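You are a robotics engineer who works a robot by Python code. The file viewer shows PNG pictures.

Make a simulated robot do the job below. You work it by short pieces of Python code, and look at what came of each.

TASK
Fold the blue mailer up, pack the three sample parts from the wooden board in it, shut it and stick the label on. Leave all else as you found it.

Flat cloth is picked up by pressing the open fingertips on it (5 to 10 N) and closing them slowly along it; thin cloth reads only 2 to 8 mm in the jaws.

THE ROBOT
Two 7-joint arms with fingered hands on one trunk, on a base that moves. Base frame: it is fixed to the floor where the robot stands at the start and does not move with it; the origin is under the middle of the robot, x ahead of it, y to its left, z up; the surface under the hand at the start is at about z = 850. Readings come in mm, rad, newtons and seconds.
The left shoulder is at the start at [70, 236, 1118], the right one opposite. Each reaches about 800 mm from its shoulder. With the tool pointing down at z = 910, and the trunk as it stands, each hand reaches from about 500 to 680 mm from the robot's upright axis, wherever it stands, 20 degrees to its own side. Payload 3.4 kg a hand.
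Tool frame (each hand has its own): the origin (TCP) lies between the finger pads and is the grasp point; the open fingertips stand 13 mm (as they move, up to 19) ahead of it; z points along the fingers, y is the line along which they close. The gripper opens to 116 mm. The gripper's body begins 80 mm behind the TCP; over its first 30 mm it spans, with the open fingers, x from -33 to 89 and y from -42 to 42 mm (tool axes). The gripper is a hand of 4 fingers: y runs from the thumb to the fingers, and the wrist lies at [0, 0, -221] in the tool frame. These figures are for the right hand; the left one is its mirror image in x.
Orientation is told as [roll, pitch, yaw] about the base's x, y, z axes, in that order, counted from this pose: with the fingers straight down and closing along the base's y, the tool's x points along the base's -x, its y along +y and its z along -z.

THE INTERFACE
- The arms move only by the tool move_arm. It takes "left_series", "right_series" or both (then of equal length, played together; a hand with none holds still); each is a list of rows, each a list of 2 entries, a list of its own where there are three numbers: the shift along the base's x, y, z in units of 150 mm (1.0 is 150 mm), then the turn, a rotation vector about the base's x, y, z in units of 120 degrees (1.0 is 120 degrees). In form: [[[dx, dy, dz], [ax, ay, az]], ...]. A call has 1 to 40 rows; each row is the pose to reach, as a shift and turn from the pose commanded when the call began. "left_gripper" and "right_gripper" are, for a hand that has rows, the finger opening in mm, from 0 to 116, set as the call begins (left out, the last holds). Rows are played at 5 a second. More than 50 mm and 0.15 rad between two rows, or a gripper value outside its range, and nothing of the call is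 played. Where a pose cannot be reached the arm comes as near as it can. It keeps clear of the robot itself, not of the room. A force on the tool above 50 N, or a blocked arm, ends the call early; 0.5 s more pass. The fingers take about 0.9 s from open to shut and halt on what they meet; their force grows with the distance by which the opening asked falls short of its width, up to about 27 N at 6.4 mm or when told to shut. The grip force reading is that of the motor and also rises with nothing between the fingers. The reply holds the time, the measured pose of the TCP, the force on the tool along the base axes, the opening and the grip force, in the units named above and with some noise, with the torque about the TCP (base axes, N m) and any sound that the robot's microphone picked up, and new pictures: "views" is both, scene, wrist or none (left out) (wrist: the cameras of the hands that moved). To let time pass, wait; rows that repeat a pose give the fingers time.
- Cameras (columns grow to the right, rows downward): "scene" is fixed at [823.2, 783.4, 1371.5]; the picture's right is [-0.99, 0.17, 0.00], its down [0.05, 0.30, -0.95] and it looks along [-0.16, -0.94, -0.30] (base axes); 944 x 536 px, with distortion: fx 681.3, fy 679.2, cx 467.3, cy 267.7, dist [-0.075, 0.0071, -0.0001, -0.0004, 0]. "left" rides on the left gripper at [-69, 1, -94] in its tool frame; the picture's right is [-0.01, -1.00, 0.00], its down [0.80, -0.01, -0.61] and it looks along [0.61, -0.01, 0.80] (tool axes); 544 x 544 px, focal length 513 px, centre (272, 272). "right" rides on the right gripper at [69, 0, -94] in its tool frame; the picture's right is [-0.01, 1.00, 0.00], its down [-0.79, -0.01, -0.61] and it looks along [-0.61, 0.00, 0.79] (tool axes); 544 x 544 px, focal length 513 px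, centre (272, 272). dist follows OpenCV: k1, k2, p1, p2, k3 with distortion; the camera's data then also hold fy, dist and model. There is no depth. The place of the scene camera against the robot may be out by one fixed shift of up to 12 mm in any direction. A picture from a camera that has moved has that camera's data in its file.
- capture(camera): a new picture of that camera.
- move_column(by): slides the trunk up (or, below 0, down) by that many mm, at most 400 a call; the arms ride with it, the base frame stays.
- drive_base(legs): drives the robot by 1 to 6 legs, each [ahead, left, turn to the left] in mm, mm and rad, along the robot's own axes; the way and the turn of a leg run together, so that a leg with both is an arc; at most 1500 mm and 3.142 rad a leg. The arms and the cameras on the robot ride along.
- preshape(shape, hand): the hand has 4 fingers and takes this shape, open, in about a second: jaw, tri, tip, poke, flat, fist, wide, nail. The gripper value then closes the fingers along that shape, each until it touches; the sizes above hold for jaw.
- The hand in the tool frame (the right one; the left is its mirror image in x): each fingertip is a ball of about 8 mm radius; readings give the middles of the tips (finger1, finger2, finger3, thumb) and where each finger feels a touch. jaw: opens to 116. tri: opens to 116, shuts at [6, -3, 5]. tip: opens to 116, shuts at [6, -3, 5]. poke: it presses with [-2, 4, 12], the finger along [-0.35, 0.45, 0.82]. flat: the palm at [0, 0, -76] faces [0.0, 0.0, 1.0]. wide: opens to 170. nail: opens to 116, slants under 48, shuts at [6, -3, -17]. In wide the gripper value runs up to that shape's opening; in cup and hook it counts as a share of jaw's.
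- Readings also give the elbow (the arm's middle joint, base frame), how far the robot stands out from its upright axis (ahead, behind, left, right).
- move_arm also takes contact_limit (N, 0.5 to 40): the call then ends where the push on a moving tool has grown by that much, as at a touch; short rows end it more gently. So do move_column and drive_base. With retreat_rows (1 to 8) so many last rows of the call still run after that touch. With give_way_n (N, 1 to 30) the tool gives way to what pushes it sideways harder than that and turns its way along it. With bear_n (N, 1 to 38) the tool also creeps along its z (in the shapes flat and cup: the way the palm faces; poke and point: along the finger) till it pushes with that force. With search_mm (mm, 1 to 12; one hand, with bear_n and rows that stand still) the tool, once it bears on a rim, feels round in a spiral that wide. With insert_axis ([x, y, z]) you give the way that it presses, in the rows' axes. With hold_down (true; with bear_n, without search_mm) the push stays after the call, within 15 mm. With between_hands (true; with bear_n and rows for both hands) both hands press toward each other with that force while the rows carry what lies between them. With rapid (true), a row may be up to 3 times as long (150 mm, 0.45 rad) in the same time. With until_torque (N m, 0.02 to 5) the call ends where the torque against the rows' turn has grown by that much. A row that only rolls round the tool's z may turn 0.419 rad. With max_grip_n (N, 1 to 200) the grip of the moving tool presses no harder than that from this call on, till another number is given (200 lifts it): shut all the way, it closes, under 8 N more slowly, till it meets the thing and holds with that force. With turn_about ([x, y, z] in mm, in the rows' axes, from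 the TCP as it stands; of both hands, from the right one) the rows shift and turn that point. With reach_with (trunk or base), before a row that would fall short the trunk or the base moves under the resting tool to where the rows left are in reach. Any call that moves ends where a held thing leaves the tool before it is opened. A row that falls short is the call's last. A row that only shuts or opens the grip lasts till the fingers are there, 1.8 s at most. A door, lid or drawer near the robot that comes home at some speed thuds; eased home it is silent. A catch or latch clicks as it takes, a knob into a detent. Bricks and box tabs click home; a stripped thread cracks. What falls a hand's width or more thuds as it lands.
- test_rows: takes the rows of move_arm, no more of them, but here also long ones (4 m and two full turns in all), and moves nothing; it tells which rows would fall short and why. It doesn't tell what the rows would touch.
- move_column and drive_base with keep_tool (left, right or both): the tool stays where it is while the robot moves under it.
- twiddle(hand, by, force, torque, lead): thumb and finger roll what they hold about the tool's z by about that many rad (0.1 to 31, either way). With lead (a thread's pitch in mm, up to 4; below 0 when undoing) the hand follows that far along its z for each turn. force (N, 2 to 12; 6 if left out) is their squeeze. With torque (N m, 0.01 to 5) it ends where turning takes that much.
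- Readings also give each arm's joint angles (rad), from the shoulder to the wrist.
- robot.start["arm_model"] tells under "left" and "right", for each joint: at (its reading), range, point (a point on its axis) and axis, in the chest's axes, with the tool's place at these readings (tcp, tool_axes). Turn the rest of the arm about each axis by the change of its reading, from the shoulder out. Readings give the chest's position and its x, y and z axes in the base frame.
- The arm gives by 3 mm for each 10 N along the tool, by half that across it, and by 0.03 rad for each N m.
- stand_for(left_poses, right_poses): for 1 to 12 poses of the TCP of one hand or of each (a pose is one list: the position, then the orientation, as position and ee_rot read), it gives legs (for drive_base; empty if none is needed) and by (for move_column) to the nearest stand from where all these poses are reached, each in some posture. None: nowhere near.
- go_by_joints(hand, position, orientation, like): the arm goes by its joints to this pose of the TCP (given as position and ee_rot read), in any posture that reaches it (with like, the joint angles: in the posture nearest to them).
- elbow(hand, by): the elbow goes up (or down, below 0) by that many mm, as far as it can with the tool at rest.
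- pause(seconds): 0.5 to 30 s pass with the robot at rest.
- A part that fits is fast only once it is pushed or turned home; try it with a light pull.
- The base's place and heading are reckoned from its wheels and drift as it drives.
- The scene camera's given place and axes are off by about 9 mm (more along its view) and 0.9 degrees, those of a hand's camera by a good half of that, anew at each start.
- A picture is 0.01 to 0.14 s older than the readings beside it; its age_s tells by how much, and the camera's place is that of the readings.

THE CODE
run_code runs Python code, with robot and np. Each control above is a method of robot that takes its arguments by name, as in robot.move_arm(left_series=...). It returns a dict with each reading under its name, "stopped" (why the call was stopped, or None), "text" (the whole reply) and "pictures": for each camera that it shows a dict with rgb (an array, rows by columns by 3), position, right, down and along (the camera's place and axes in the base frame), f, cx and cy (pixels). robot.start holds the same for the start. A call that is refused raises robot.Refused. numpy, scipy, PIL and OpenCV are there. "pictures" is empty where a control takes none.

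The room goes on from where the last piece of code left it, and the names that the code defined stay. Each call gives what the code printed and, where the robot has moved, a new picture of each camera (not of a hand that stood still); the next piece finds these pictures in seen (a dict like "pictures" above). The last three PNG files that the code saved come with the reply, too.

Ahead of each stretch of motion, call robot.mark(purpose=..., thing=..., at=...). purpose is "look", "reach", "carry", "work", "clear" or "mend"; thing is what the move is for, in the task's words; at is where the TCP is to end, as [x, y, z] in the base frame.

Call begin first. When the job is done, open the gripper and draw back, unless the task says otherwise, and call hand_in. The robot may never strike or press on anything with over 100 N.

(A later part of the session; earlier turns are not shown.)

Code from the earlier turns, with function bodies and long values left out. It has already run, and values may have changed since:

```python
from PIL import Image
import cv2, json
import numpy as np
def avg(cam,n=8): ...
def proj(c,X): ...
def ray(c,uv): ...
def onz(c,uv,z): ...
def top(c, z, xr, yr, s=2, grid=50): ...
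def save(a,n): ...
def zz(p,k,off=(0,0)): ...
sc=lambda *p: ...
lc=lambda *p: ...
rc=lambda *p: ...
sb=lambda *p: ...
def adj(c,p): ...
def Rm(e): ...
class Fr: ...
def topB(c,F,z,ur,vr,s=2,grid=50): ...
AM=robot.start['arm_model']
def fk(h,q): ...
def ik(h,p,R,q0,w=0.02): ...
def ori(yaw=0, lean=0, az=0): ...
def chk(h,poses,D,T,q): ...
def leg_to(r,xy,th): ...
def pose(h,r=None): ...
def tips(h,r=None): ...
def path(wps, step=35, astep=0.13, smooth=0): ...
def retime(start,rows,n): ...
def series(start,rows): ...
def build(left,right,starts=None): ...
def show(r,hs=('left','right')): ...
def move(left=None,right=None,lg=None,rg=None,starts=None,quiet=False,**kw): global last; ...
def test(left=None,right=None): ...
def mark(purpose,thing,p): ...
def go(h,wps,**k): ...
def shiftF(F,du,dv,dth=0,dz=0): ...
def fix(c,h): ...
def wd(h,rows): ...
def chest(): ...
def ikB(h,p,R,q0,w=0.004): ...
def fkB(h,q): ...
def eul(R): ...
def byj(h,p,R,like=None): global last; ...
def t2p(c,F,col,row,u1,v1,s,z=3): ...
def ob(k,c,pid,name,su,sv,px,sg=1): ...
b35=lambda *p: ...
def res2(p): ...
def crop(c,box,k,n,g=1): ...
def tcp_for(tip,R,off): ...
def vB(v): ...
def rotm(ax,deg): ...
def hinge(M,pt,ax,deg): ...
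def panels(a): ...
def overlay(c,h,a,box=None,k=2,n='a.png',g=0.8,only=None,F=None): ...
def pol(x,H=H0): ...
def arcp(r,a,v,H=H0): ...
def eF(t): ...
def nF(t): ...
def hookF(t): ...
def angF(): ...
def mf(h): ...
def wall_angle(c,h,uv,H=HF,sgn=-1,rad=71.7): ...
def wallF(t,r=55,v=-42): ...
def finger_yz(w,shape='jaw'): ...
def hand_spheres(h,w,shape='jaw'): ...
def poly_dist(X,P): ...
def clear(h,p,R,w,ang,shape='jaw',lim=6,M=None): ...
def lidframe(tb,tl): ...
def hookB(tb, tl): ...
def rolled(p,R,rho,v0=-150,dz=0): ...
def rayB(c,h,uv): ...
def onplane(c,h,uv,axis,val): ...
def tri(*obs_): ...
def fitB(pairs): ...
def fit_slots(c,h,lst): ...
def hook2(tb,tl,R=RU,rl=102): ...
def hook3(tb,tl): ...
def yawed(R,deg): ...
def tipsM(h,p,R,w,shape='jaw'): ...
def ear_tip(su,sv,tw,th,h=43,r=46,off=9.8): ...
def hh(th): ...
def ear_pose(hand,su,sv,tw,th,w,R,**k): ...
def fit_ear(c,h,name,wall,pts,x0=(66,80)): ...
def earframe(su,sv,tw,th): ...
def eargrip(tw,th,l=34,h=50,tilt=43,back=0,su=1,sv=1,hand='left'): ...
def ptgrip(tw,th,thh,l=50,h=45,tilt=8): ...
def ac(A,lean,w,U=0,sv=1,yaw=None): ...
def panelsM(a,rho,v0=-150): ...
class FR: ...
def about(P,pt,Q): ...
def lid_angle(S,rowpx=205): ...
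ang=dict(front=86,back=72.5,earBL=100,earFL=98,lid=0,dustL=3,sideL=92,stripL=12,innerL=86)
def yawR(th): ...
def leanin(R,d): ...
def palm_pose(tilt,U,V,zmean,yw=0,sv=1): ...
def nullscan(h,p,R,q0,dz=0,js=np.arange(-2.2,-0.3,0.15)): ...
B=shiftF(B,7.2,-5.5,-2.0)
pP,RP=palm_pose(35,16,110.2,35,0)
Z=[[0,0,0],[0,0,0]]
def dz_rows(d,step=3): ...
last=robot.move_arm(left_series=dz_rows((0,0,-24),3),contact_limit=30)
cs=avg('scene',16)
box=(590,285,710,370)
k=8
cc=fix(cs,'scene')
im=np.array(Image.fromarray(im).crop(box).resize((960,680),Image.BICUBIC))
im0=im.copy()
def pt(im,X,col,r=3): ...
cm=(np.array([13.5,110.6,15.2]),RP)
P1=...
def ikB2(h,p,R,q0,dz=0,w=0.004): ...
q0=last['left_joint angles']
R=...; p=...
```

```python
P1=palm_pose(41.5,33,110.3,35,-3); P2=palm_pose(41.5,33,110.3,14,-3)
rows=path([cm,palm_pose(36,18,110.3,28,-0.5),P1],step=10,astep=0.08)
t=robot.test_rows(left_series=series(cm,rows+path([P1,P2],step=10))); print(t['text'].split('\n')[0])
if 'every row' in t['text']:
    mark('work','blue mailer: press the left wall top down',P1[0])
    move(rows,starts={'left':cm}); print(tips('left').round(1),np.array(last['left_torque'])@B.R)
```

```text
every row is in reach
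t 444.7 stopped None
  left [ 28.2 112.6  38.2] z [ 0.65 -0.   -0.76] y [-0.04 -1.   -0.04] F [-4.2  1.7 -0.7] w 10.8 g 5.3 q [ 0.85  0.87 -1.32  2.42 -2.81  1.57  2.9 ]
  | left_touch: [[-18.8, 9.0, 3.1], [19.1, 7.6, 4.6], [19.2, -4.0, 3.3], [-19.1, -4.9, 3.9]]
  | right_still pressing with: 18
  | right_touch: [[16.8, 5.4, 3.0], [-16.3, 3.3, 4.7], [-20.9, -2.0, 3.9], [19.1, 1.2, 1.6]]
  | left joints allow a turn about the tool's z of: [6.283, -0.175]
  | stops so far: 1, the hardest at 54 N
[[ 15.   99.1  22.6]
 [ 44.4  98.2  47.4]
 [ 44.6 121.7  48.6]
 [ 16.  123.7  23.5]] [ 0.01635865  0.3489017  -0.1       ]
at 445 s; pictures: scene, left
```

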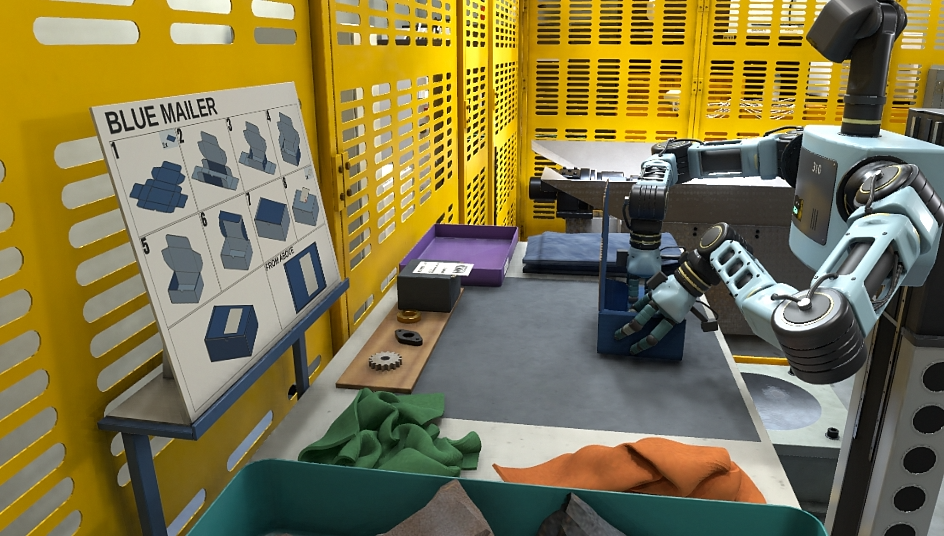

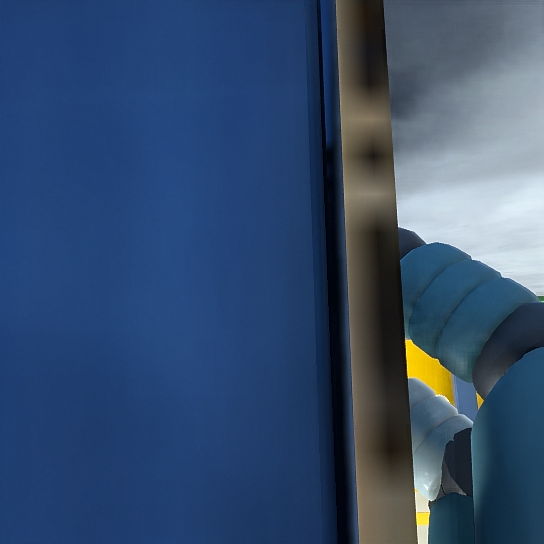

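```python
last=robot.move_arm(left_series=dz_rows((0,0,-18),3),contact_limit=30); show(last); print(tips('left').round(1),np.array(last['left_torque'])@B.R)
cs=avg('scene',12); crop(cs,(585,285,705,370),8,'a.png',0.55)
```

```text
t 446.4 stopped None
  left [ 27.  113.4  29.4] z [ 0.64 -0.   -0.77] y [-0.04 -1.   -0.04] F [ 0.5  6.5 28.4] w 10.6 g 5.6 q [ 0.91  0.88 -1.39  2.4  -2.79  1.54  2.94]
  right [ -3.2 -84.4  16.7] z [ 0.   -0.01 -1.  ] y [-0.03  1.   -0.01] F [ 7.1 -3.5 17.4] w 2.9 g 27.3 q [ 1.42  0.57 -1.64  1.96  1.39 -1.48 -0.18]
  | left_touch: [[-19.2, 6.2, 1.7], [17.7, 4.7, 2.6], [18.7, -4.2, 3.6], [-17.7, -4.4, 3.9]]
  | right_still pressing with: 18
  | right_touch: [[17.6, 4.5, 2.5], [-16.1, 3.4, 3.6], [-21.4, -3.5, 4.2], [18.9, 0.8, 1.4]]
  | left joints allow a turn about the tool's z of: [6.283, 0.0]
  | stops so far: 1, the hardest at 54 N
[[ 12.9 102.6  14.6]
 [ 43.  101.3  38.5]
 [ 43.6 122.5  39.6]
 [ 14.9 124.   14.8]] [ 0.0703942   1.35467511 -0.08      ]
at 446 s; pictures: scene, left, a.png
```

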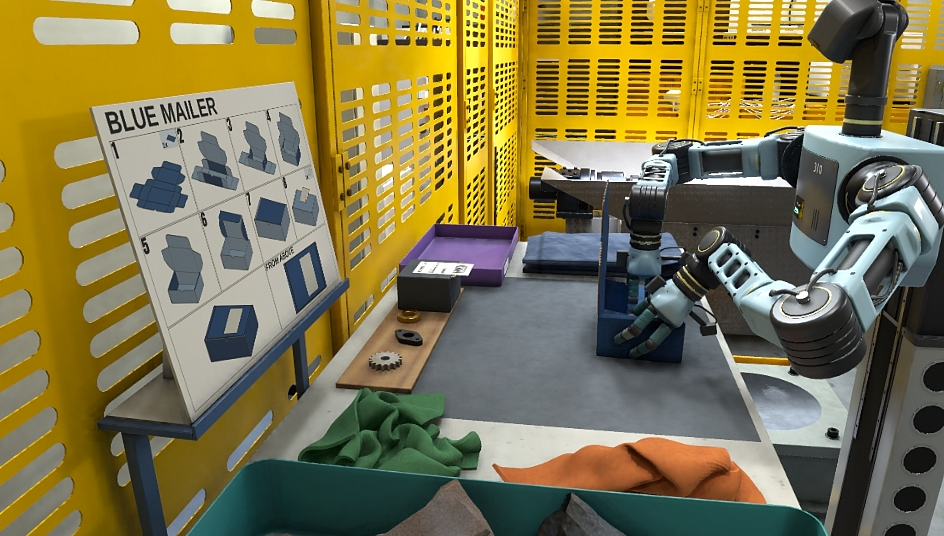

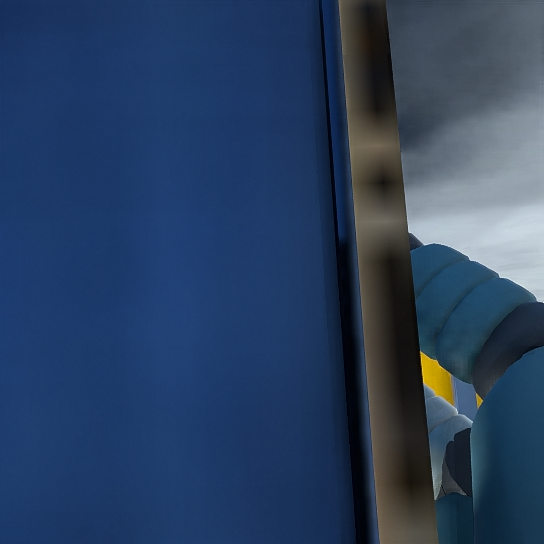

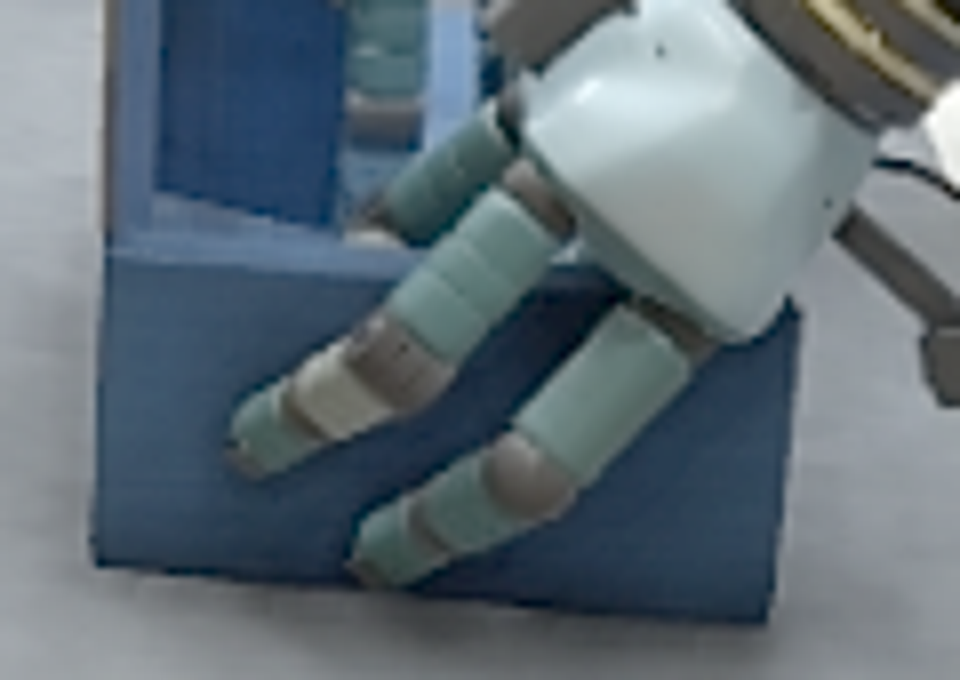

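```python
q0=last['left_joint angles']
for dz in (0,-40):
  for tilt in (43,45,47):
    s=''
    for yw in (-3,-6,-9):
        for sl in (-5,0):
            p,R=palm_pose(tilt,35,110.3,17,yw); R=rotm((1,0,0),-sl)@R
            q,e=ikB2('left',p,R,q0,dz); s+=' | yw%d sl%d e%.1f'%(yw,sl,e)
    print(dz,tilt,s)
print(last['text'])
cr=avg('right',6); crop(cr,(0,0,544,544),1.8,'c.png',0.8)
```

```text
0 43  | yw-3 sl-5 e3.5 | yw-3 sl0 e4.7 | yw-6 sl-5 e0.7 | yw-6 sl0 e2.4 | yw-9 sl-5 e0.0 | yw-9 sl0 e0.2
0 45  | yw-3 sl-5 e9.7 | yw-3 sl0 e11.0 | yw-6 sl-5 e6.9 | yw-6 sl0 e8.7 | yw-9 sl-5 e4.2 | yw-9 sl0 e6.5
0 47  | yw-3 sl-5 e15.8 | yw-3 sl0 e17.3 | yw-6 sl-5 e13.1 | yw-6 sl0 e15.0 | yw-9 sl-5 e10.4 | yw-9 sl0 e12.9
-40 43  | yw-3 sl-5 e0.0 | yw-3 sl0 e0.0 | yw-6 sl-5 e0.0 | yw-6 sl0 e0.0 | yw-9 sl-5 e0.0 | yw-9 sl0 e0.0
-40 45  | yw-3 sl-5 e0.0 | yw-3 sl0 e0.0 | yw-6 sl-5 e0.0 | yw-6 sl0 e0.0 | yw-9 sl-5 e0.0 | yw-9 sl0 e0.0
-40 47  | yw-3 sl-5 e2.9 | yw-3 sl0 e4.5 | yw-6 sl-5 e0.0 | yw-6 sl0 e2.1 | yw-9 sl-5 e0.0 | yw-9 sl0 e0.0
time: 446.4
left_position: [372.2, -231.6, 879.7]
left_ee_rot: [-0.046, 0.692, 2.704]
left_contact_force: [2.8, 5.9, 28.4]
left_torque: [0.55, 1.24, -0.08]
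left_width: 10.6
left_grip_force: 5.6
left_shape: wide
left_fingertips: [[-19.7, 11.9, 2.3], [18.7, 11.1, 3.2], [18.7, -10.2, 2.7], [-19.2, -9.6, 3.5]]
left_touch: [[-19.2, 6.2, 1.7], [17.7, 4.7, 2.6], [18.7, -4.2, 3.6], [-17.7, -4.4, 3.9]]
left_joint angles: [0.909, 0.878, -1.393, 2.395, -2.787, 1.536, 2.939]
left_elbow: [287.6, 118.4, 1045.2]
right_position: [273.3, -405.5, 867.0]
right_ee_rot: [-0.008, 0.0, -0.336]
right_contact_force: [5.4, -5.8, 17.4]
right_still pressing with: 18
right_torque: [0.03, 0.19, -0.33]
right_width: 2.9
right_grip_force: 27.3
right_shape: jaw
right_fingertips: [[19.2, 9.0, 2.9], [-19.5, 5.6, 4.2], [-19.4, -6.5, 4.6], [17.5, -2.2, 2.3]]
right_touch: [[17.6, 4.5, 2.5], [-16.1, 3.4, 3.6], [-21.4, -3.5, 4.2], [18.9, 0.8, 1.4]]
right_joint angles: [1.415, 0.574, -1.639, 1.957, 1.391, -1.485, -0.18]
right_elbow: [100.9, -652.9, 1121.8]
left joints allow a turn about the tool's z of: [6.283, 0.0]
trunk travel left (down, up): [-666.0, 274.0]
robot x, y, heading: [-71.4, -211.5, -0.34]
stands out: [458.0, 263.0, 494.0, 420.0]
chest position: [-72.4, -208.4, 1160.4]
chest axes: [[0.9421, -0.3353, 0.0005], [0.3353, 0.9421, -0.0001], [-0.0004, 0.0003, 1.0]]
stops so far: 1, the hardest at 54 N
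at 446 s; pictures: c.png
```

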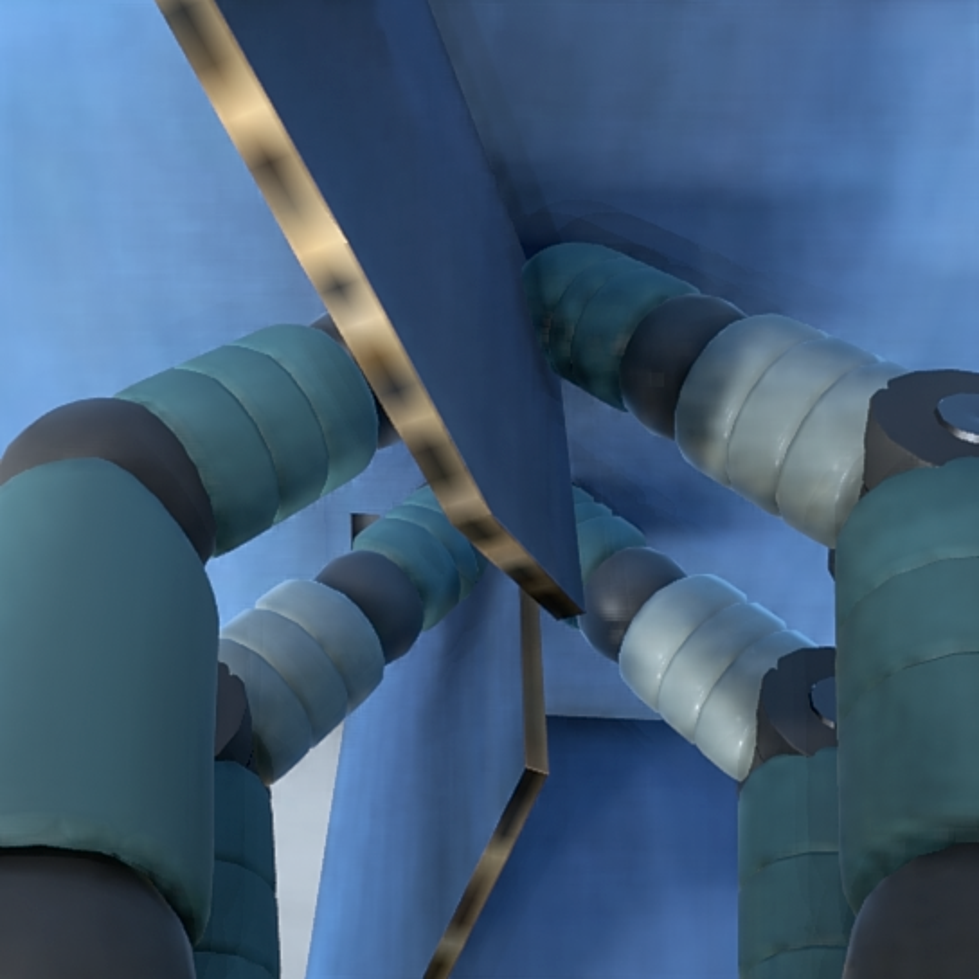

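```python
mark('work','blue mailer: press the left wall top down',pose('left')[0])
last=robot.move_column(by=-60,keep_tool='both'); show(last); print(tips('left').round(1),np.array(last['left_torque'])@B.R)
```

```text
t 447.8 stopped None
  left [ 27.  113.4  29. ] z [ 0.64  0.   -0.77] y [-0.04 -1.   -0.04] F [-1.8  6.2 26. ] w 10.7 g 5.7 q [ 1.01  0.87 -1.27  2.47 -2.6   1.66  2.9 ]
  right [ -3.3 -84.4  16.7] z [ 0. -0. -1.] y [-0.03  1.   -0.  ] F [ 7.9 -3.1 17. ] w 2.9 g 26.9 q [ 1.51  0.58 -1.55  1.99  1.52 -1.58 -0.17]
  | left_touch: [[-19.1, 6.0, 1.6], [17.6, 5.1, 3.2], [19.2, -3.8, 2.7], [-18.0, -3.8, 4.1]]
  | right_still pressing with: 18
  | right_touch: [[17.1, 5.0, 3.0], [-15.7, 2.8, 3.8], [-21.3, -2.9, 3.8], [17.9, 1.1, 1.8]]
  | stops so far: 1, the hardest at 54 N
[[ 12.8 102.6  14.3]
 [ 43.  101.3  38. ]
 [ 43.6 122.5  39.2]
 [ 16.2 123.5  14.1]] [ 0.09461225  1.23545478 -0.03      ]
at 448 s; pictures: scene
```

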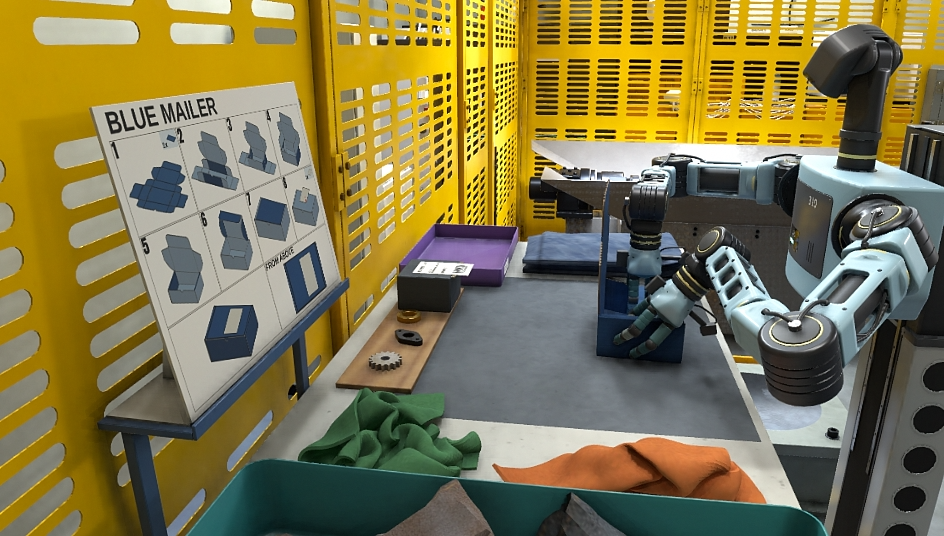

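```python
def rock(h,axisB,deg,aboutB,n=5,d=(0,0,0)):
    p,R=pose(h); r=np.array(aboutB,float)-p; rows=[]
    for i in range(1,n+1):
        Q=rotm(axisB,deg*i/n); s=r-Q@r+np.array(d,float)*i/n
        rows.append([[float(x) for x in B.R@s/150],[float(x) for x in B.R@(np.array(axisB,float)/np.linalg.norm(axisB))*deg*i/n/120]])
    return rows
tp=tips('left'); rows=rock('left',(-0.05,-1,0),5,(tp[0]+tp[3])/2,6)
print(robot.test_rows(left_series=rows)['text'].split('\n')[0], B.b(last['left_elbow']))
last=robot.move_arm(left_series=rows,contact_limit=14); show(last); print(tips('left').round(1),np.array(last['left_torque'])@B.R)
cs=avg('scene',12); crop(cs,(585,285,705,370),8,'a.png',0.55)
```

```text
every row is in reach [-163.30033649  410.90920133  154.9       ]
t 449.5 stopped None
  left [ 28.9 112.3  31.8] z [ 0.68 -0.   -0.73] y [-0.04 -1.   -0.03] F [ 3.9  5.  29.4] w 10.5 g 6.0 q [ 0.99  0.88 -1.29  2.49 -2.68  1.65  2.92]
  right [ -3.4 -84.4  16.6] z [-0.   -0.01 -1.  ] y [-0.03  1.   -0.  ] F [ 7.4 -3.1 17.5] w 2.9 g 27.5 q [ 1.51  0.58 -1.55  1.99  1.52 -1.58 -0.17]
  | left_touch: [[-19.2, 5.2, 2.6], [17.8, 5.1, 4.4], [19.0, -4.0, 2.8], [-19.1, -4.2, 4.6]]
  | right_still pressing with: 18
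  | right_touch: [[17.0, 4.5, 3.0], [-16.4, 2.9, 4.4], [-20.7, -3.1, 3.7], [18.9, 1.1, 1.9]]
  | left joints allow a turn about the tool's z of: [6.283, 0.0]
  | stops so far: 1, the hardest at 54 N
[[ 15.6 101.5  16.3]
 [ 44.4 100.2  41.8]
 [ 45.7 121.8  41.6]
 [ 18.3 121.9  15.9]] [ 0.09637698  3.21701904 -0.03      ]
at 449 s; pictures: scene, left, a.png
```

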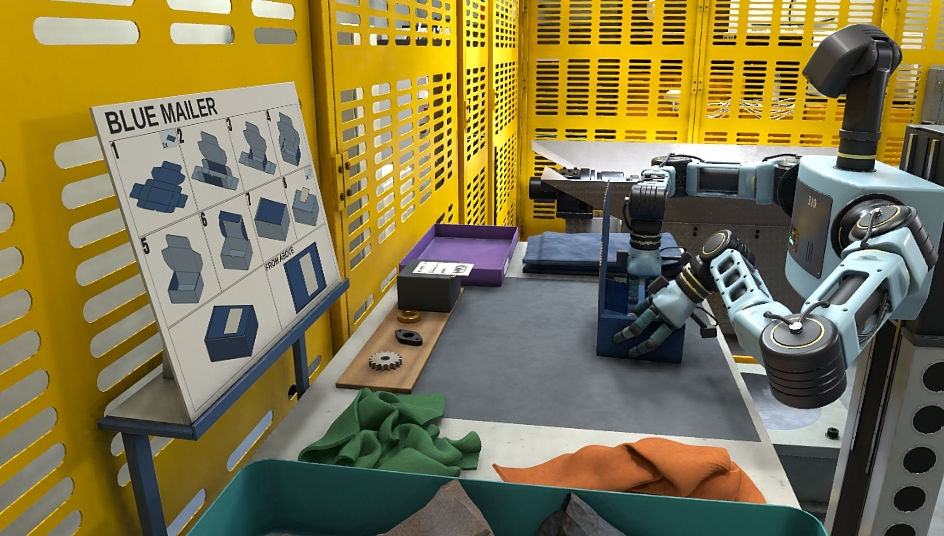

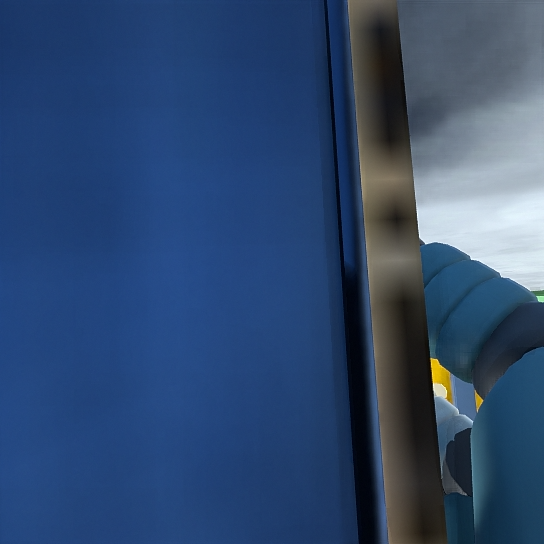

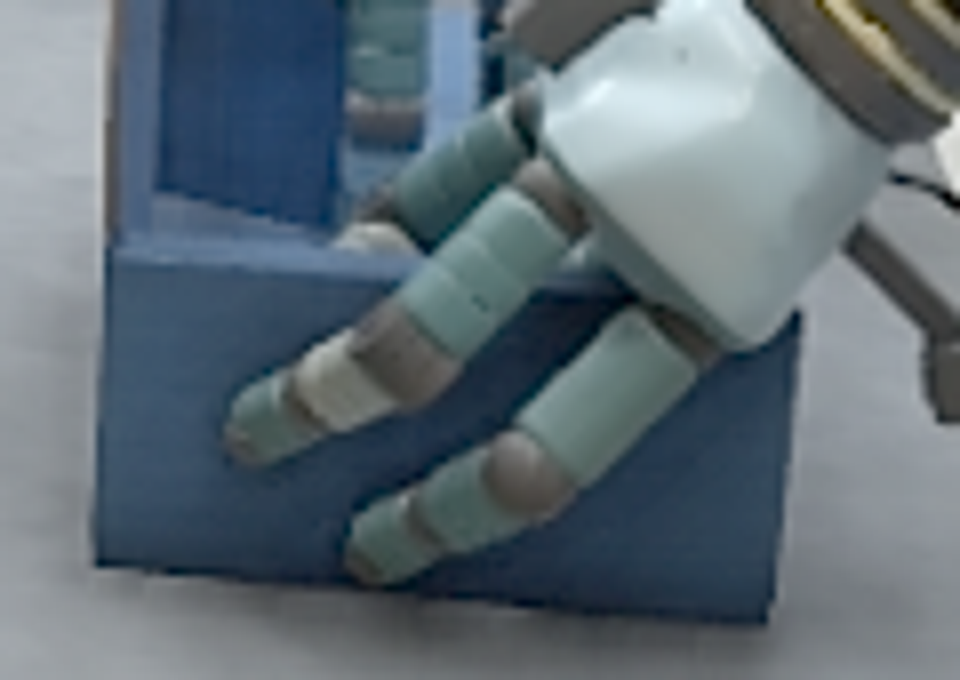

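```python
last=robot.move_arm(left_series=[Z,Z,Z],left_gripper=0,max_grip_n=200); show(last); print(tips('left').round(1),np.array(last['left_torque'])@B.R)
cs=avg('scene',12); crop(cs,(585,285,705,370),8,'a.png',0.55)
```

```text
t 450.2 stopped None
  left [ 29.1 112.4  31.8] z [ 0.68 -0.   -0.73] y [-0.04 -1.   -0.03] F [ 3.   5.  27.8] w 9.8 g 27.0 q [ 0.99  0.88 -1.29  2.49 -2.68  1.65  2.92]
  right [ -3.4 -84.5  16.6] z [-0.   -0.01 -1.  ] y [-0.03  1.   -0.  ] F [ 6.8 -3.8 17.6] w 2.9 g 26.9 q [ 1.51  0.58 -1.55  1.99  1.52 -1.58 -0.17]
  | left_mean force: [5.03, 3.04, 28.9]
  | left_touch: [[-18.6, 6.0, 1.6], [19.1, 4.5, 3.5], [19.0, -4.4, 2.5], [-19.4, -4.3, 2.7]]
  | right_mean force: [5.07, -5.49, 17.35]
  | right_still pressing with: 18
  | right_touch: [[16.3, 4.7, 3.3], [-15.9, 3.0, 4.7], [-20.6, -3.1, 4.1], [19.0, 1.8, 2.4]]
  | left joints allow a turn about the tool's z of: [6.283, 0.0]
  | stops so far: 1, the hardest at 54 N
[[ 16.6 103.3  15.9]
 [ 45.3 101.6  41.7]
 [ 45.6 119.9  43.4]
 [ 17.6 120.9  17.4]] [0.13592377 3.25357107 0.04      ]
at 450 s; pictures: scene, a.png
```

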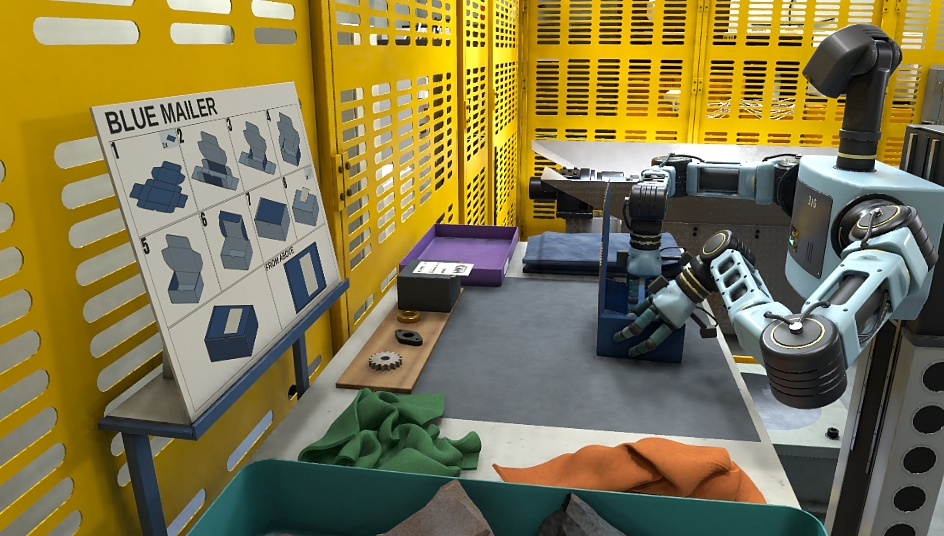

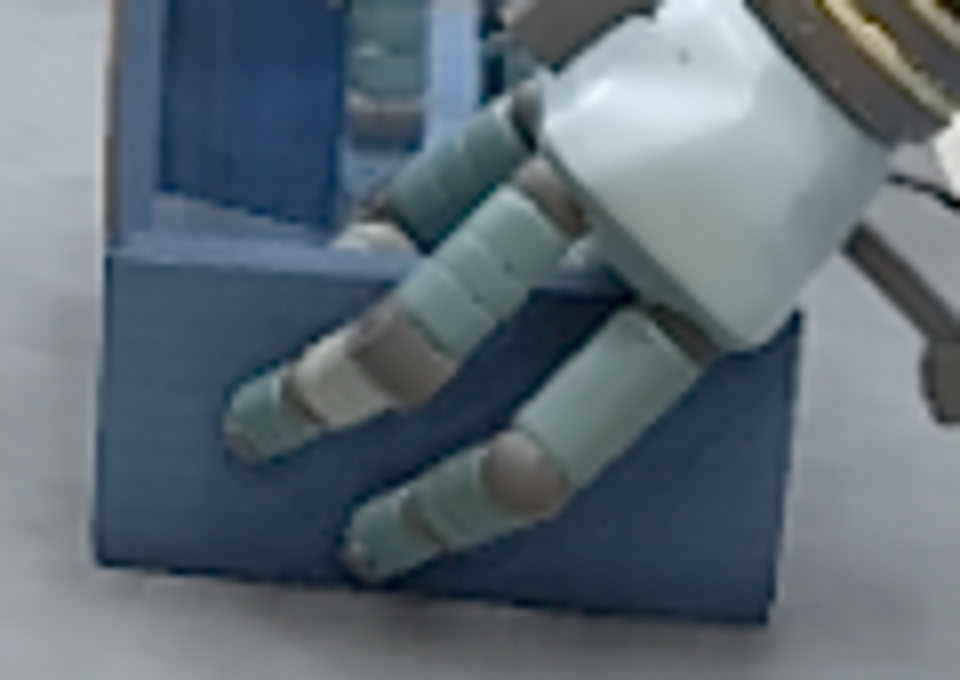

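```python
print([k for k in last.keys()])
B=shiftF(B,*(lambda: (7.0,0.3,-2.7))())
print(pose('left')[0],tips('left').round(1),pose('right')[0])
ang.update(stripL=80,innerL=100)
overlay(cs,'scene',ang,(585,240,705,370),7,'a.png',0.6)
pr,Rr=pose('right')
L1=(np.array([-8,-50,112.]),ori(80,22,-90))
rows=go('right',[(pr+[0,0,85],Rr),L1],smooth=1)
test(None,rows)
for p,R in rows: print(p.round(),clear('right',p,R,56,dict(ang,earFR=86,earBR=86,front=84,back=84),lim=5))
```

```text
['stopped', 'text', 'time', 'left_position', 'left_ee_rot', 'left_contact_force', 'left_mean force', 'left_torque', 'left_width', 'left_grip_force', 'left_shape', 'left_fingertips', 'left_touch', 'left_joint angles', 'left_elbow', 'right_position', 'right_ee_rot', 'right_contact_force', 'right_mean force', 'right_still pressing with', 'right_torque', 'right_width', 'right_grip_force', 'right_shape', 'right_fingertips', 'right_touch', 'right_joint angles', 'right_elbow', "left joints allow a turn about the tool's z of", 'trunk travel left (down, up)', 'robot x, y, heading', 'stands out', 'chest position', 'chest axes', 'stops so far', 'pictures']
[ 16.82916207 112.99072714  31.8       ] [[  4.8 103.3  15.9]
 [ 33.4 103.   41.7]
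 [ 32.9 121.3  43.4]
 [  4.9 121.   17.4]] [ -6.44457865 -85.1804438   16.6       ]
TEST every row is in reach
right fingertips at the last pose, as now bent (base frame): [[267.0, -380.0, 945.0], [289.0, -352.0, 958.0], [300.0, -359.0, 957.0], [278.0, -385.0, 946.0]]
[ -6. -85.  51.] {'f3t/earBR': -3.1, 'f3l/earBR': -0.9, 'tht/earFR': 0.4, 'thl/earFR': 2.6}
[ -6. -85.  82.] {'tht/earFR': 3.5, 'f3t/earBR': 3.8}
[ -7. -83.  98.] {}
[ -7. -80. 103.] {}
[ -7. -77. 104.] {}
[ -7. -73. 105.] {}
[ -7. -70. 106.] {}
[ -7. -67. 107.] {}
[ -7. -63. 108.] {}
[ -8. -60. 109.] {}
[ -8. -57. 110.] {}
[ -8. -53. 111.] {}
[ -8. -50. 112.] {}
at 450 s; pictures: scene, a.png
```

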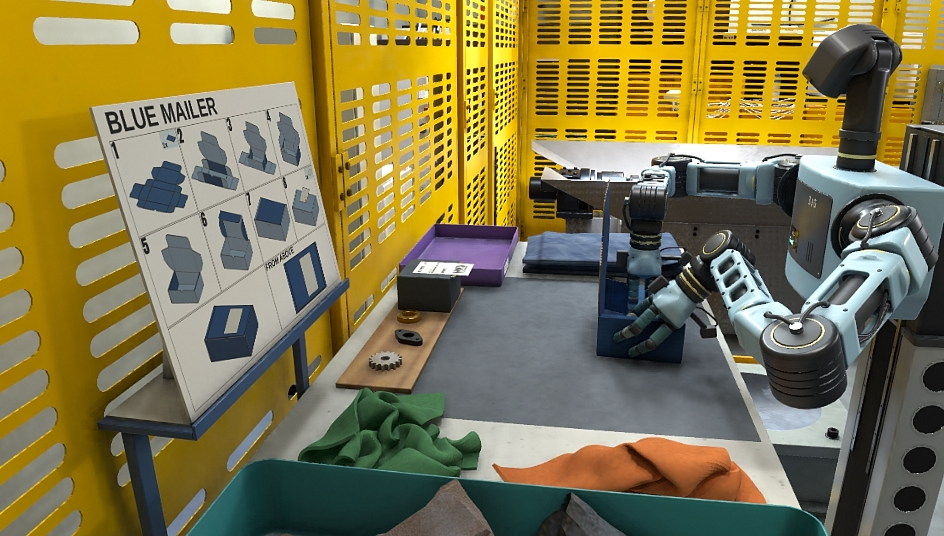

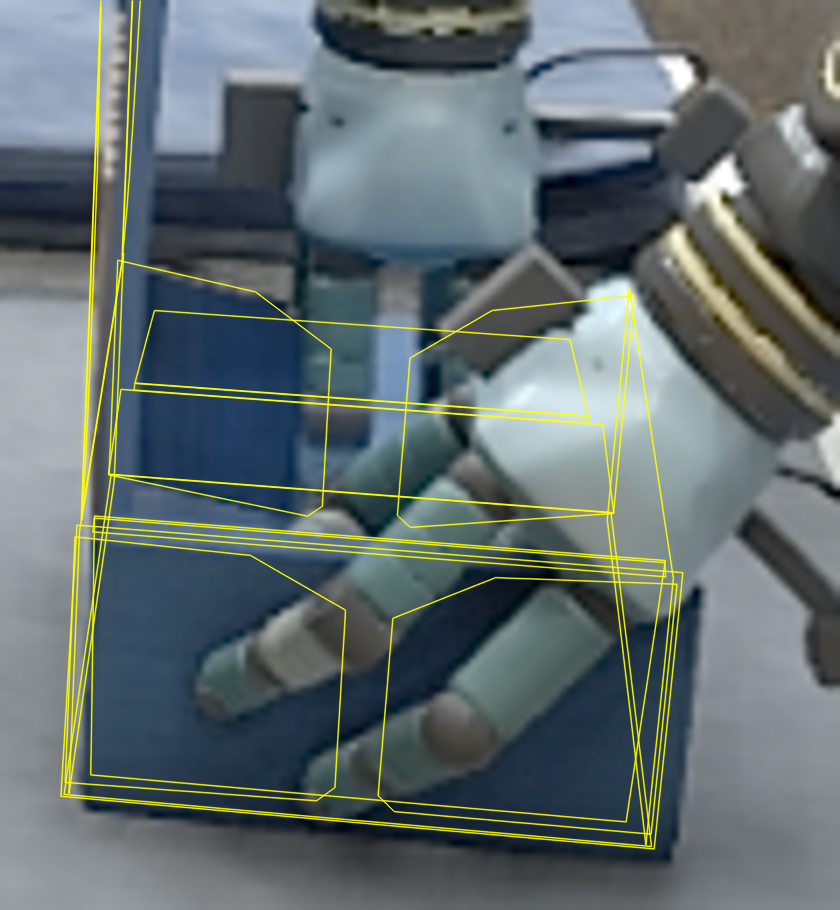

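```python
mark('clear','right ears of the blue mailer',pr+[0,0,85])
last=robot.move_arm(right_series=[[[0,0,6/150],[0,0,0]]],right_gripper=70); show(last)
pr,Rr=pose('right')
mark('look','left tabs of the blue mailer',L1[0])
rows=go('right',[(pr+[0,0,80],Rr),L1],smooth=1)
move(None,rows)
cr=avg('right',8); crop(cr,(0,0,544,544),1.8,'a.png',0.7)
cs=avg('scene',8); crop(cs,(585,240,705,370),7,'b.png',0.6)
```

```text
t 451.0 stopped None
  left [ 16.5 112.5  32. ] z [ 0.68  0.03 -0.73] y [ 0.   -1.   -0.03] F [ 4.9  4.7 31.6] w 9.9 g 26.9 q [ 0.99  0.88 -1.29  2.49 -2.68  1.65  2.92]
  right [ -9.2 -84.6  16.5] z [ 0.   -0.01 -1.  ] y [-0.09  1.   -0.01] F [ 0.1 -0.9  3.5] w 15.9 g 0.1 q [ 1.51  0.58 -1.55  2.    1.51 -1.58 -0.17]
  | left_touch: [[-19.6, 6.2, 1.9], [18.8, 5.2, 2.6], [19.5, -4.0, 3.1], [-19.7, -4.8, 3.4]]
  | right_touch: [-, [-19.7, 13.7, 13.1], [-19.9, -12.7, 12.3], -]
  | right joints allow a turn about the tool's z of: [3.142, -2.793]
  | stops so far: 1, the hardest at 54 N
t 454.3 stopped None
  right [ -7.2 -49.8 110. ] z [-0.    0.37 -0.93] y [-0.99  0.16  0.07] F [-0.  -0.7  0.4] w 69.1 g 0.1 q [ 1.47  0.72 -1.25  2.07  1.68 -1.46 -1.55]
  | left_touch: [[-19.4, 6.8, 1.9], [19.1, 6.0, 2.6], [18.5, -3.9, 2.9], [-18.7, -4.7, 2.9]]
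  | right joints allow a turn about the tool's z of: [4.538, -1.396]
  | stops so far: 1, the hardest at 54 N
at 454 s; pictures: scene, right, a.png, b.png
```

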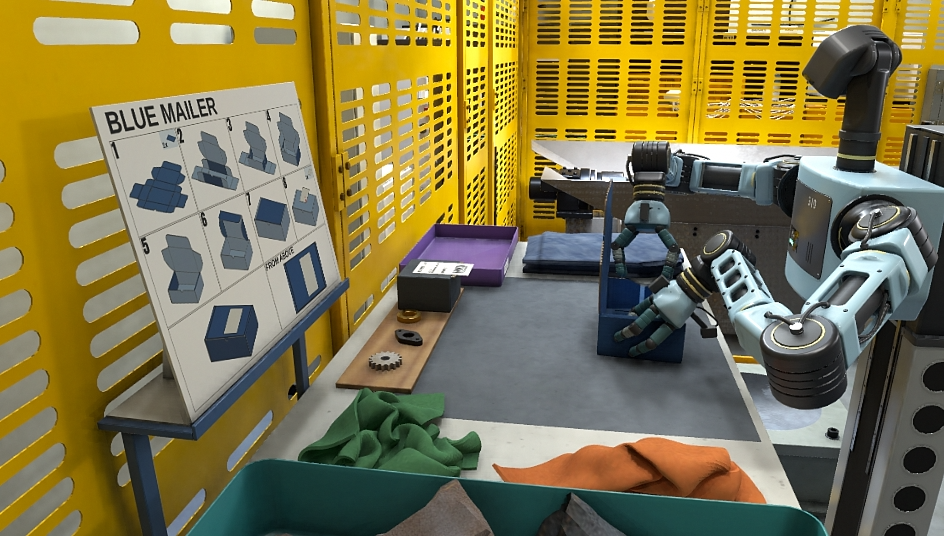

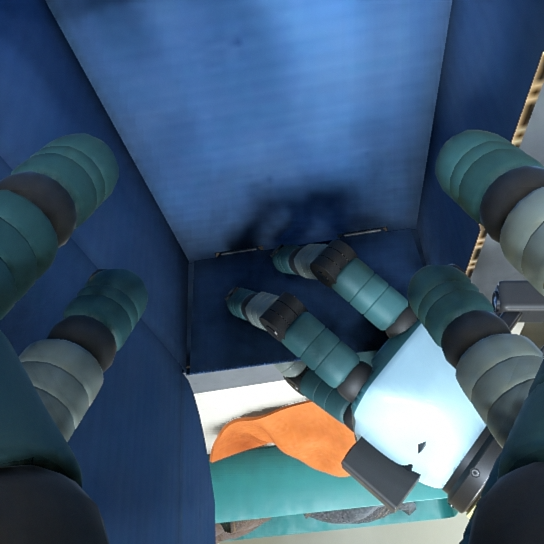

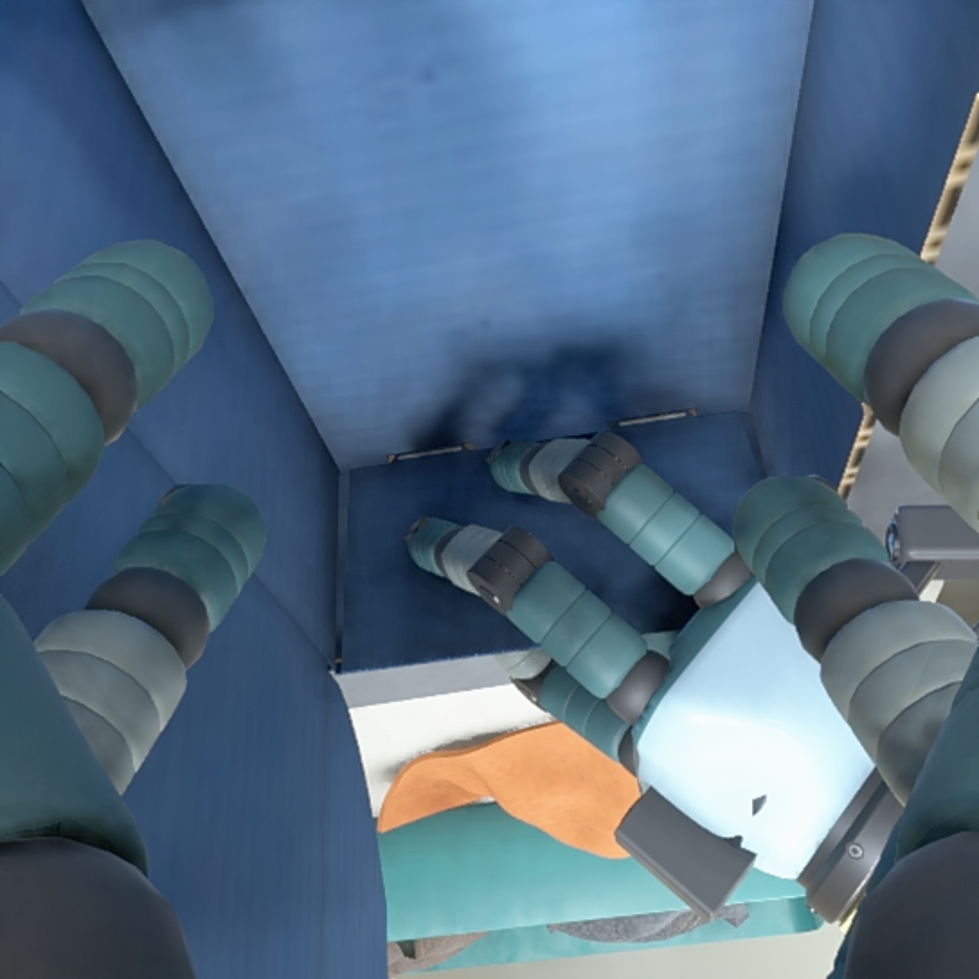

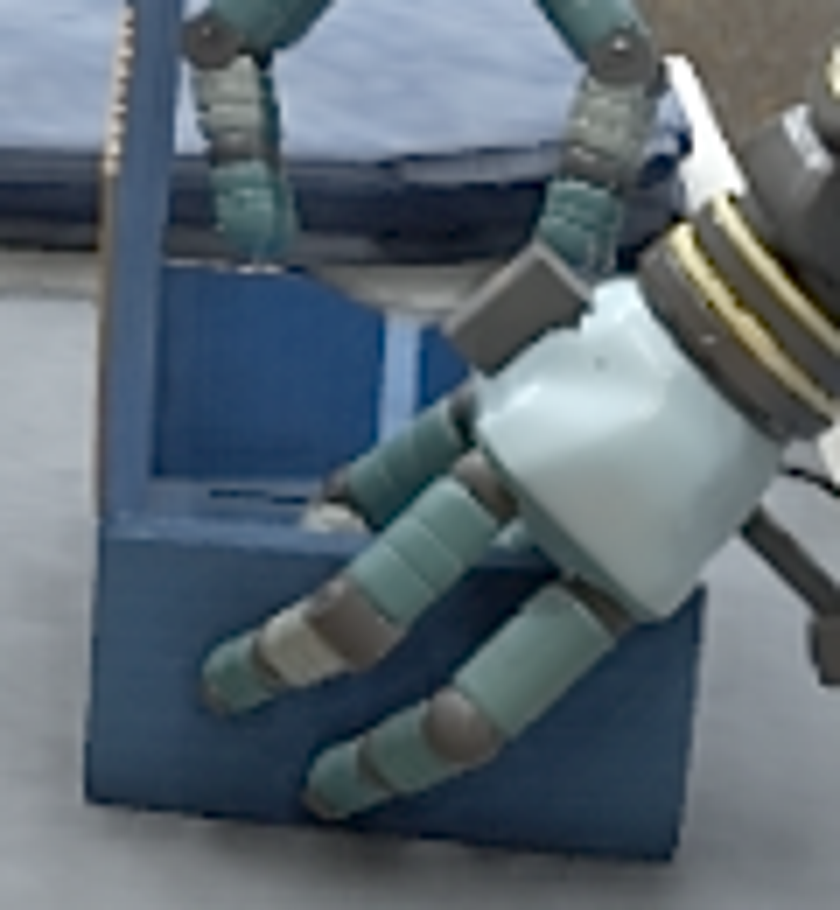

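```python
cr=avg('right',24)
crop(cr,(180,225,290,285),9,'a.png',0.5); crop(cr,(320,205,430,265),9,'b.png',0.5); crop(cr,(165,335,295,400),8,'c.png',0.5)
```

```text
at 454 s; pictures: a.png, b.png, c.png
```

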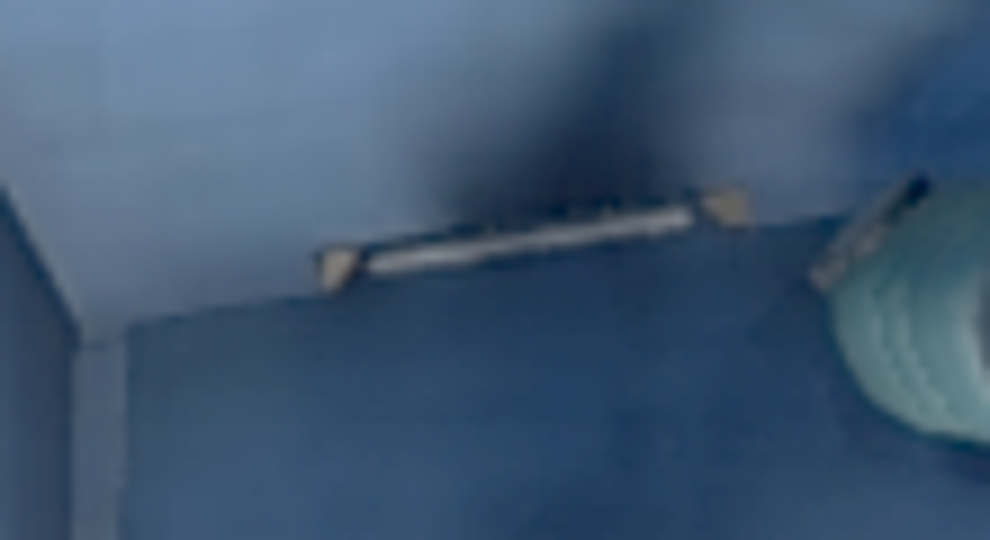

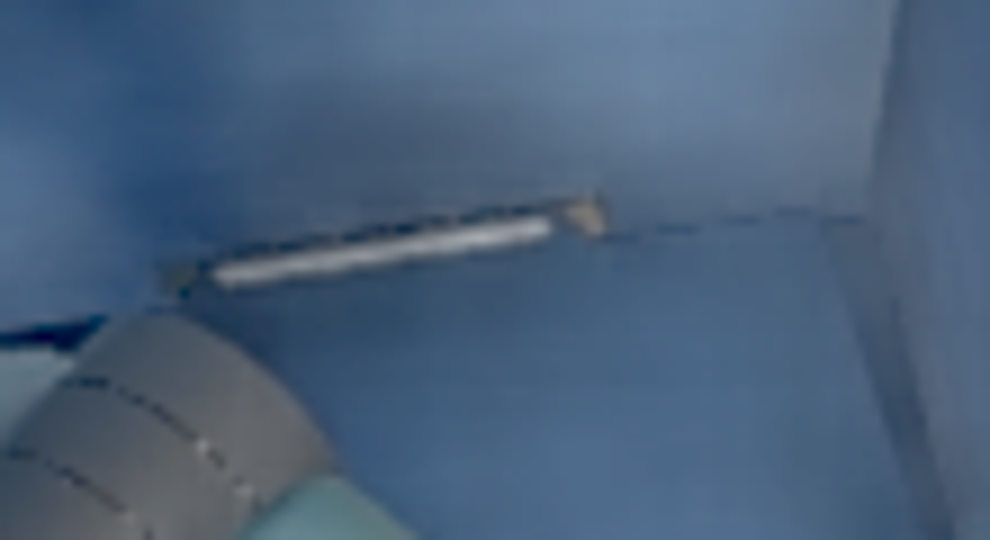

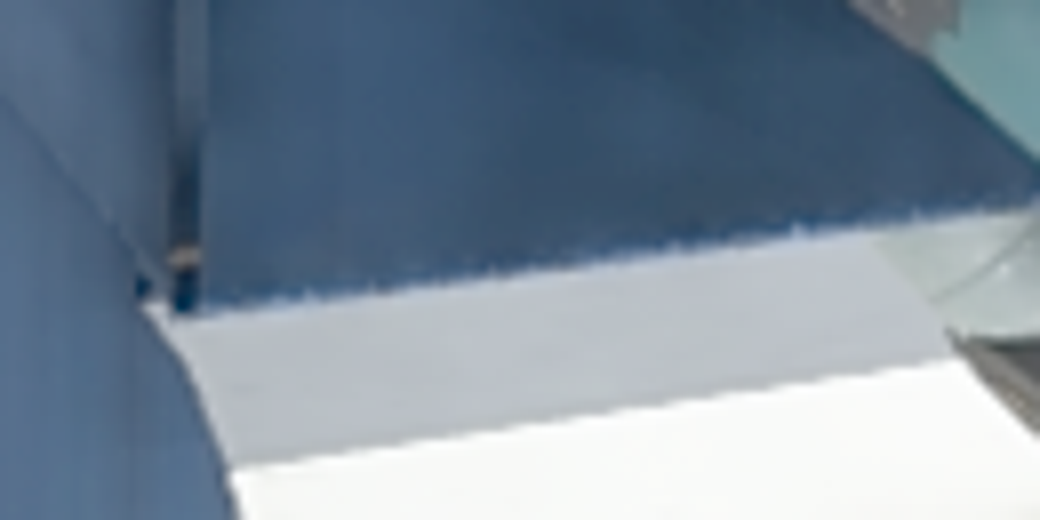

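```python
def U_(x,y,box,k): return (box[0]+(x+.5)/k-.5,box[1]+(y+.5)/k-.5)
ba,bb,bc=(180,225),(320,205),(165,335)
pts={'slotB back near':U_(318,250,ba,9),'slotB front near':U_(745,187,ba,9),'slotF back near':U_(162,260,bb,9),'slotF front near':U_(603,195,bb,9),
 'wall bottom back end':U_(128,326,ba,9),'wall bottom mid':U_(310,297,ba,9),'wall bottom2':U_(790,222,ba,9),'wall bottom3':U_(650,232,bb,9),'wall bottom front end':U_(820,210,bb,9),'corner back':U_(78,345,ba,9),'corner front':U_(868,218,bb,9),
 'grey near':U_(520,232,ba,9),'grey far':U_(522,254,ba,9),'back line':(47,0),'back line2':(150,190),'front line':(452,0),'front line2':(424,170)}
for k_,v in pts.items(): print(k_,onplane(cr,'right',[v],2,2.2).round(1))
for Vv in (105,106,107):
    print(Vv,[onplane(cr,'right',[U_(x,y,bc,8)],1,Vv).round(1) for x,y in((200,316),(500,281),(860,232))])
print('lid hinge',onplane(cr,'right',[U_(135,250,bc,8),U_(5,95,bc,8),(0,157)],0,71.1).round(1))
```

```text
slotB back near [[ 49.5 107.7   2.2]]
slotB front near [[ 19.7 108.1   2.2]]
slotF back near [[-26.6 107.7   2.2]]
slotF front near [[-55.9 108.    2.2]]
wall bottom back end [[ 64.8 113.5   2.2]]
wall bottom mid [[ 51.6 113.4   2.2]]
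wall bottom2 [[ 17.4 113.2   2.2]]
wall bottom3 [[-59.2 113.3   2.2]]
wall bottom front end [[-70.5 113.7   2.2]]
corner back [[ 68.9 115.    2.2]]
corner front [[-73.8 115.6   2.2]]
grey near [[ 35.6 109.3   2.2]]
grey far [[ 36.1 112.1   2.2]]
back line [[ 63.5 -60.2   2.2]]
back line2 [[66.2 42.3  2.2]]
front line [[-76.2 -30.3   2.2]]
front line2 [[-74.   62.    2.2]]
105 [array([[ 63.9, 105. ,  79.8]]), array([[ 43.1, 105. ,  80.1]]), array([[ 18.6, 105. ,  79.9]])]
106 [array([[ 64.2, 106. ,  79.5]]), array([[ 43.4, 106. ,  79.7]]), array([[ 18.8, 106. ,  79.5]])]
107 [array([[ 64.6, 107. ,  79.1]]), array([[ 43.6, 107. ,  79.3]]), array([[ 18.9, 107. ,  79.1]])]
lid hinge [[ 71.1 112.5  71.5]
 [ 71.1  85.9  70.4]
 [ 71.1 -53.8  67. ]]
at 454 s; pictures: none, as the robot has not moved
```

```python
pics={k:v for k,v in globals().items() if isinstance(v,dict) and 'rgb' in v}
print({k:v['rgb'].shape for k,v in pics.items()})
hs=[k for k,v in pics.items() if v['rgb'].shape[1]==544]
W=5; H=int(np.ceil(len(hs)/W)); M=Image.new('RGB',(W*272,H*272))
for i,k in enumerate(hs): M.paste(Image.fromarray(pics[k]['rgb']).resize((272,272)),((i%W)*272,(i//W)*272))
M.save('a.png'); print(hs)
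print(cr['rgb'][246:256,236:241,:].transpose(1,0,2)[2])
```

```text
{'S0': (536, 944, 3), 'L0': (544, 544, 3), 'SC': (536, 944, 3), 'S1': (536, 944, 3), 'R1': (544, 544, 3), 'c': (544, 544, 3), 'S2': (536, 944, 3), 'L2': (544, 544, 3), 'R2': (544, 544, 3), 'L3': (544, 544, 3), 'R3': (544, 544, 3), 'S': (536, 944, 3), 'Lc': (544, 544, 3), 'Rc': (544, 544, 3), 'Rc2': (544, 544, 3), 'Lc2': (544, 544, 3), 'Rc3': (544, 544, 3), 'Sc': (536, 944, 3), 'S1_': (536, 944, 3), 'S_a': (536, 944, 3), 'cr': (544, 544, 3), 'cc': (536, 944, 3), 'cs': (536, 944, 3), 'cl': (544, 544, 3)}
['L0', 'R1', 'c', 'L2', 'R2', 'L3', 'R3', 'Lc', 'Rc', 'Rc2', 'Lc2', 'Rc3', 'cr', 'cl']
[[ 4  9 19]
 [ 3  7 17]
 [ 2  6 16]
 [ 3  9 18]
 [ 5 11 21]
 [30 37 46]
 [18 25 35]
 [ 2  9 21]
 [ 2  9 23]
 [ 4 11 26]]
at 454 s; pictures: a.png
```

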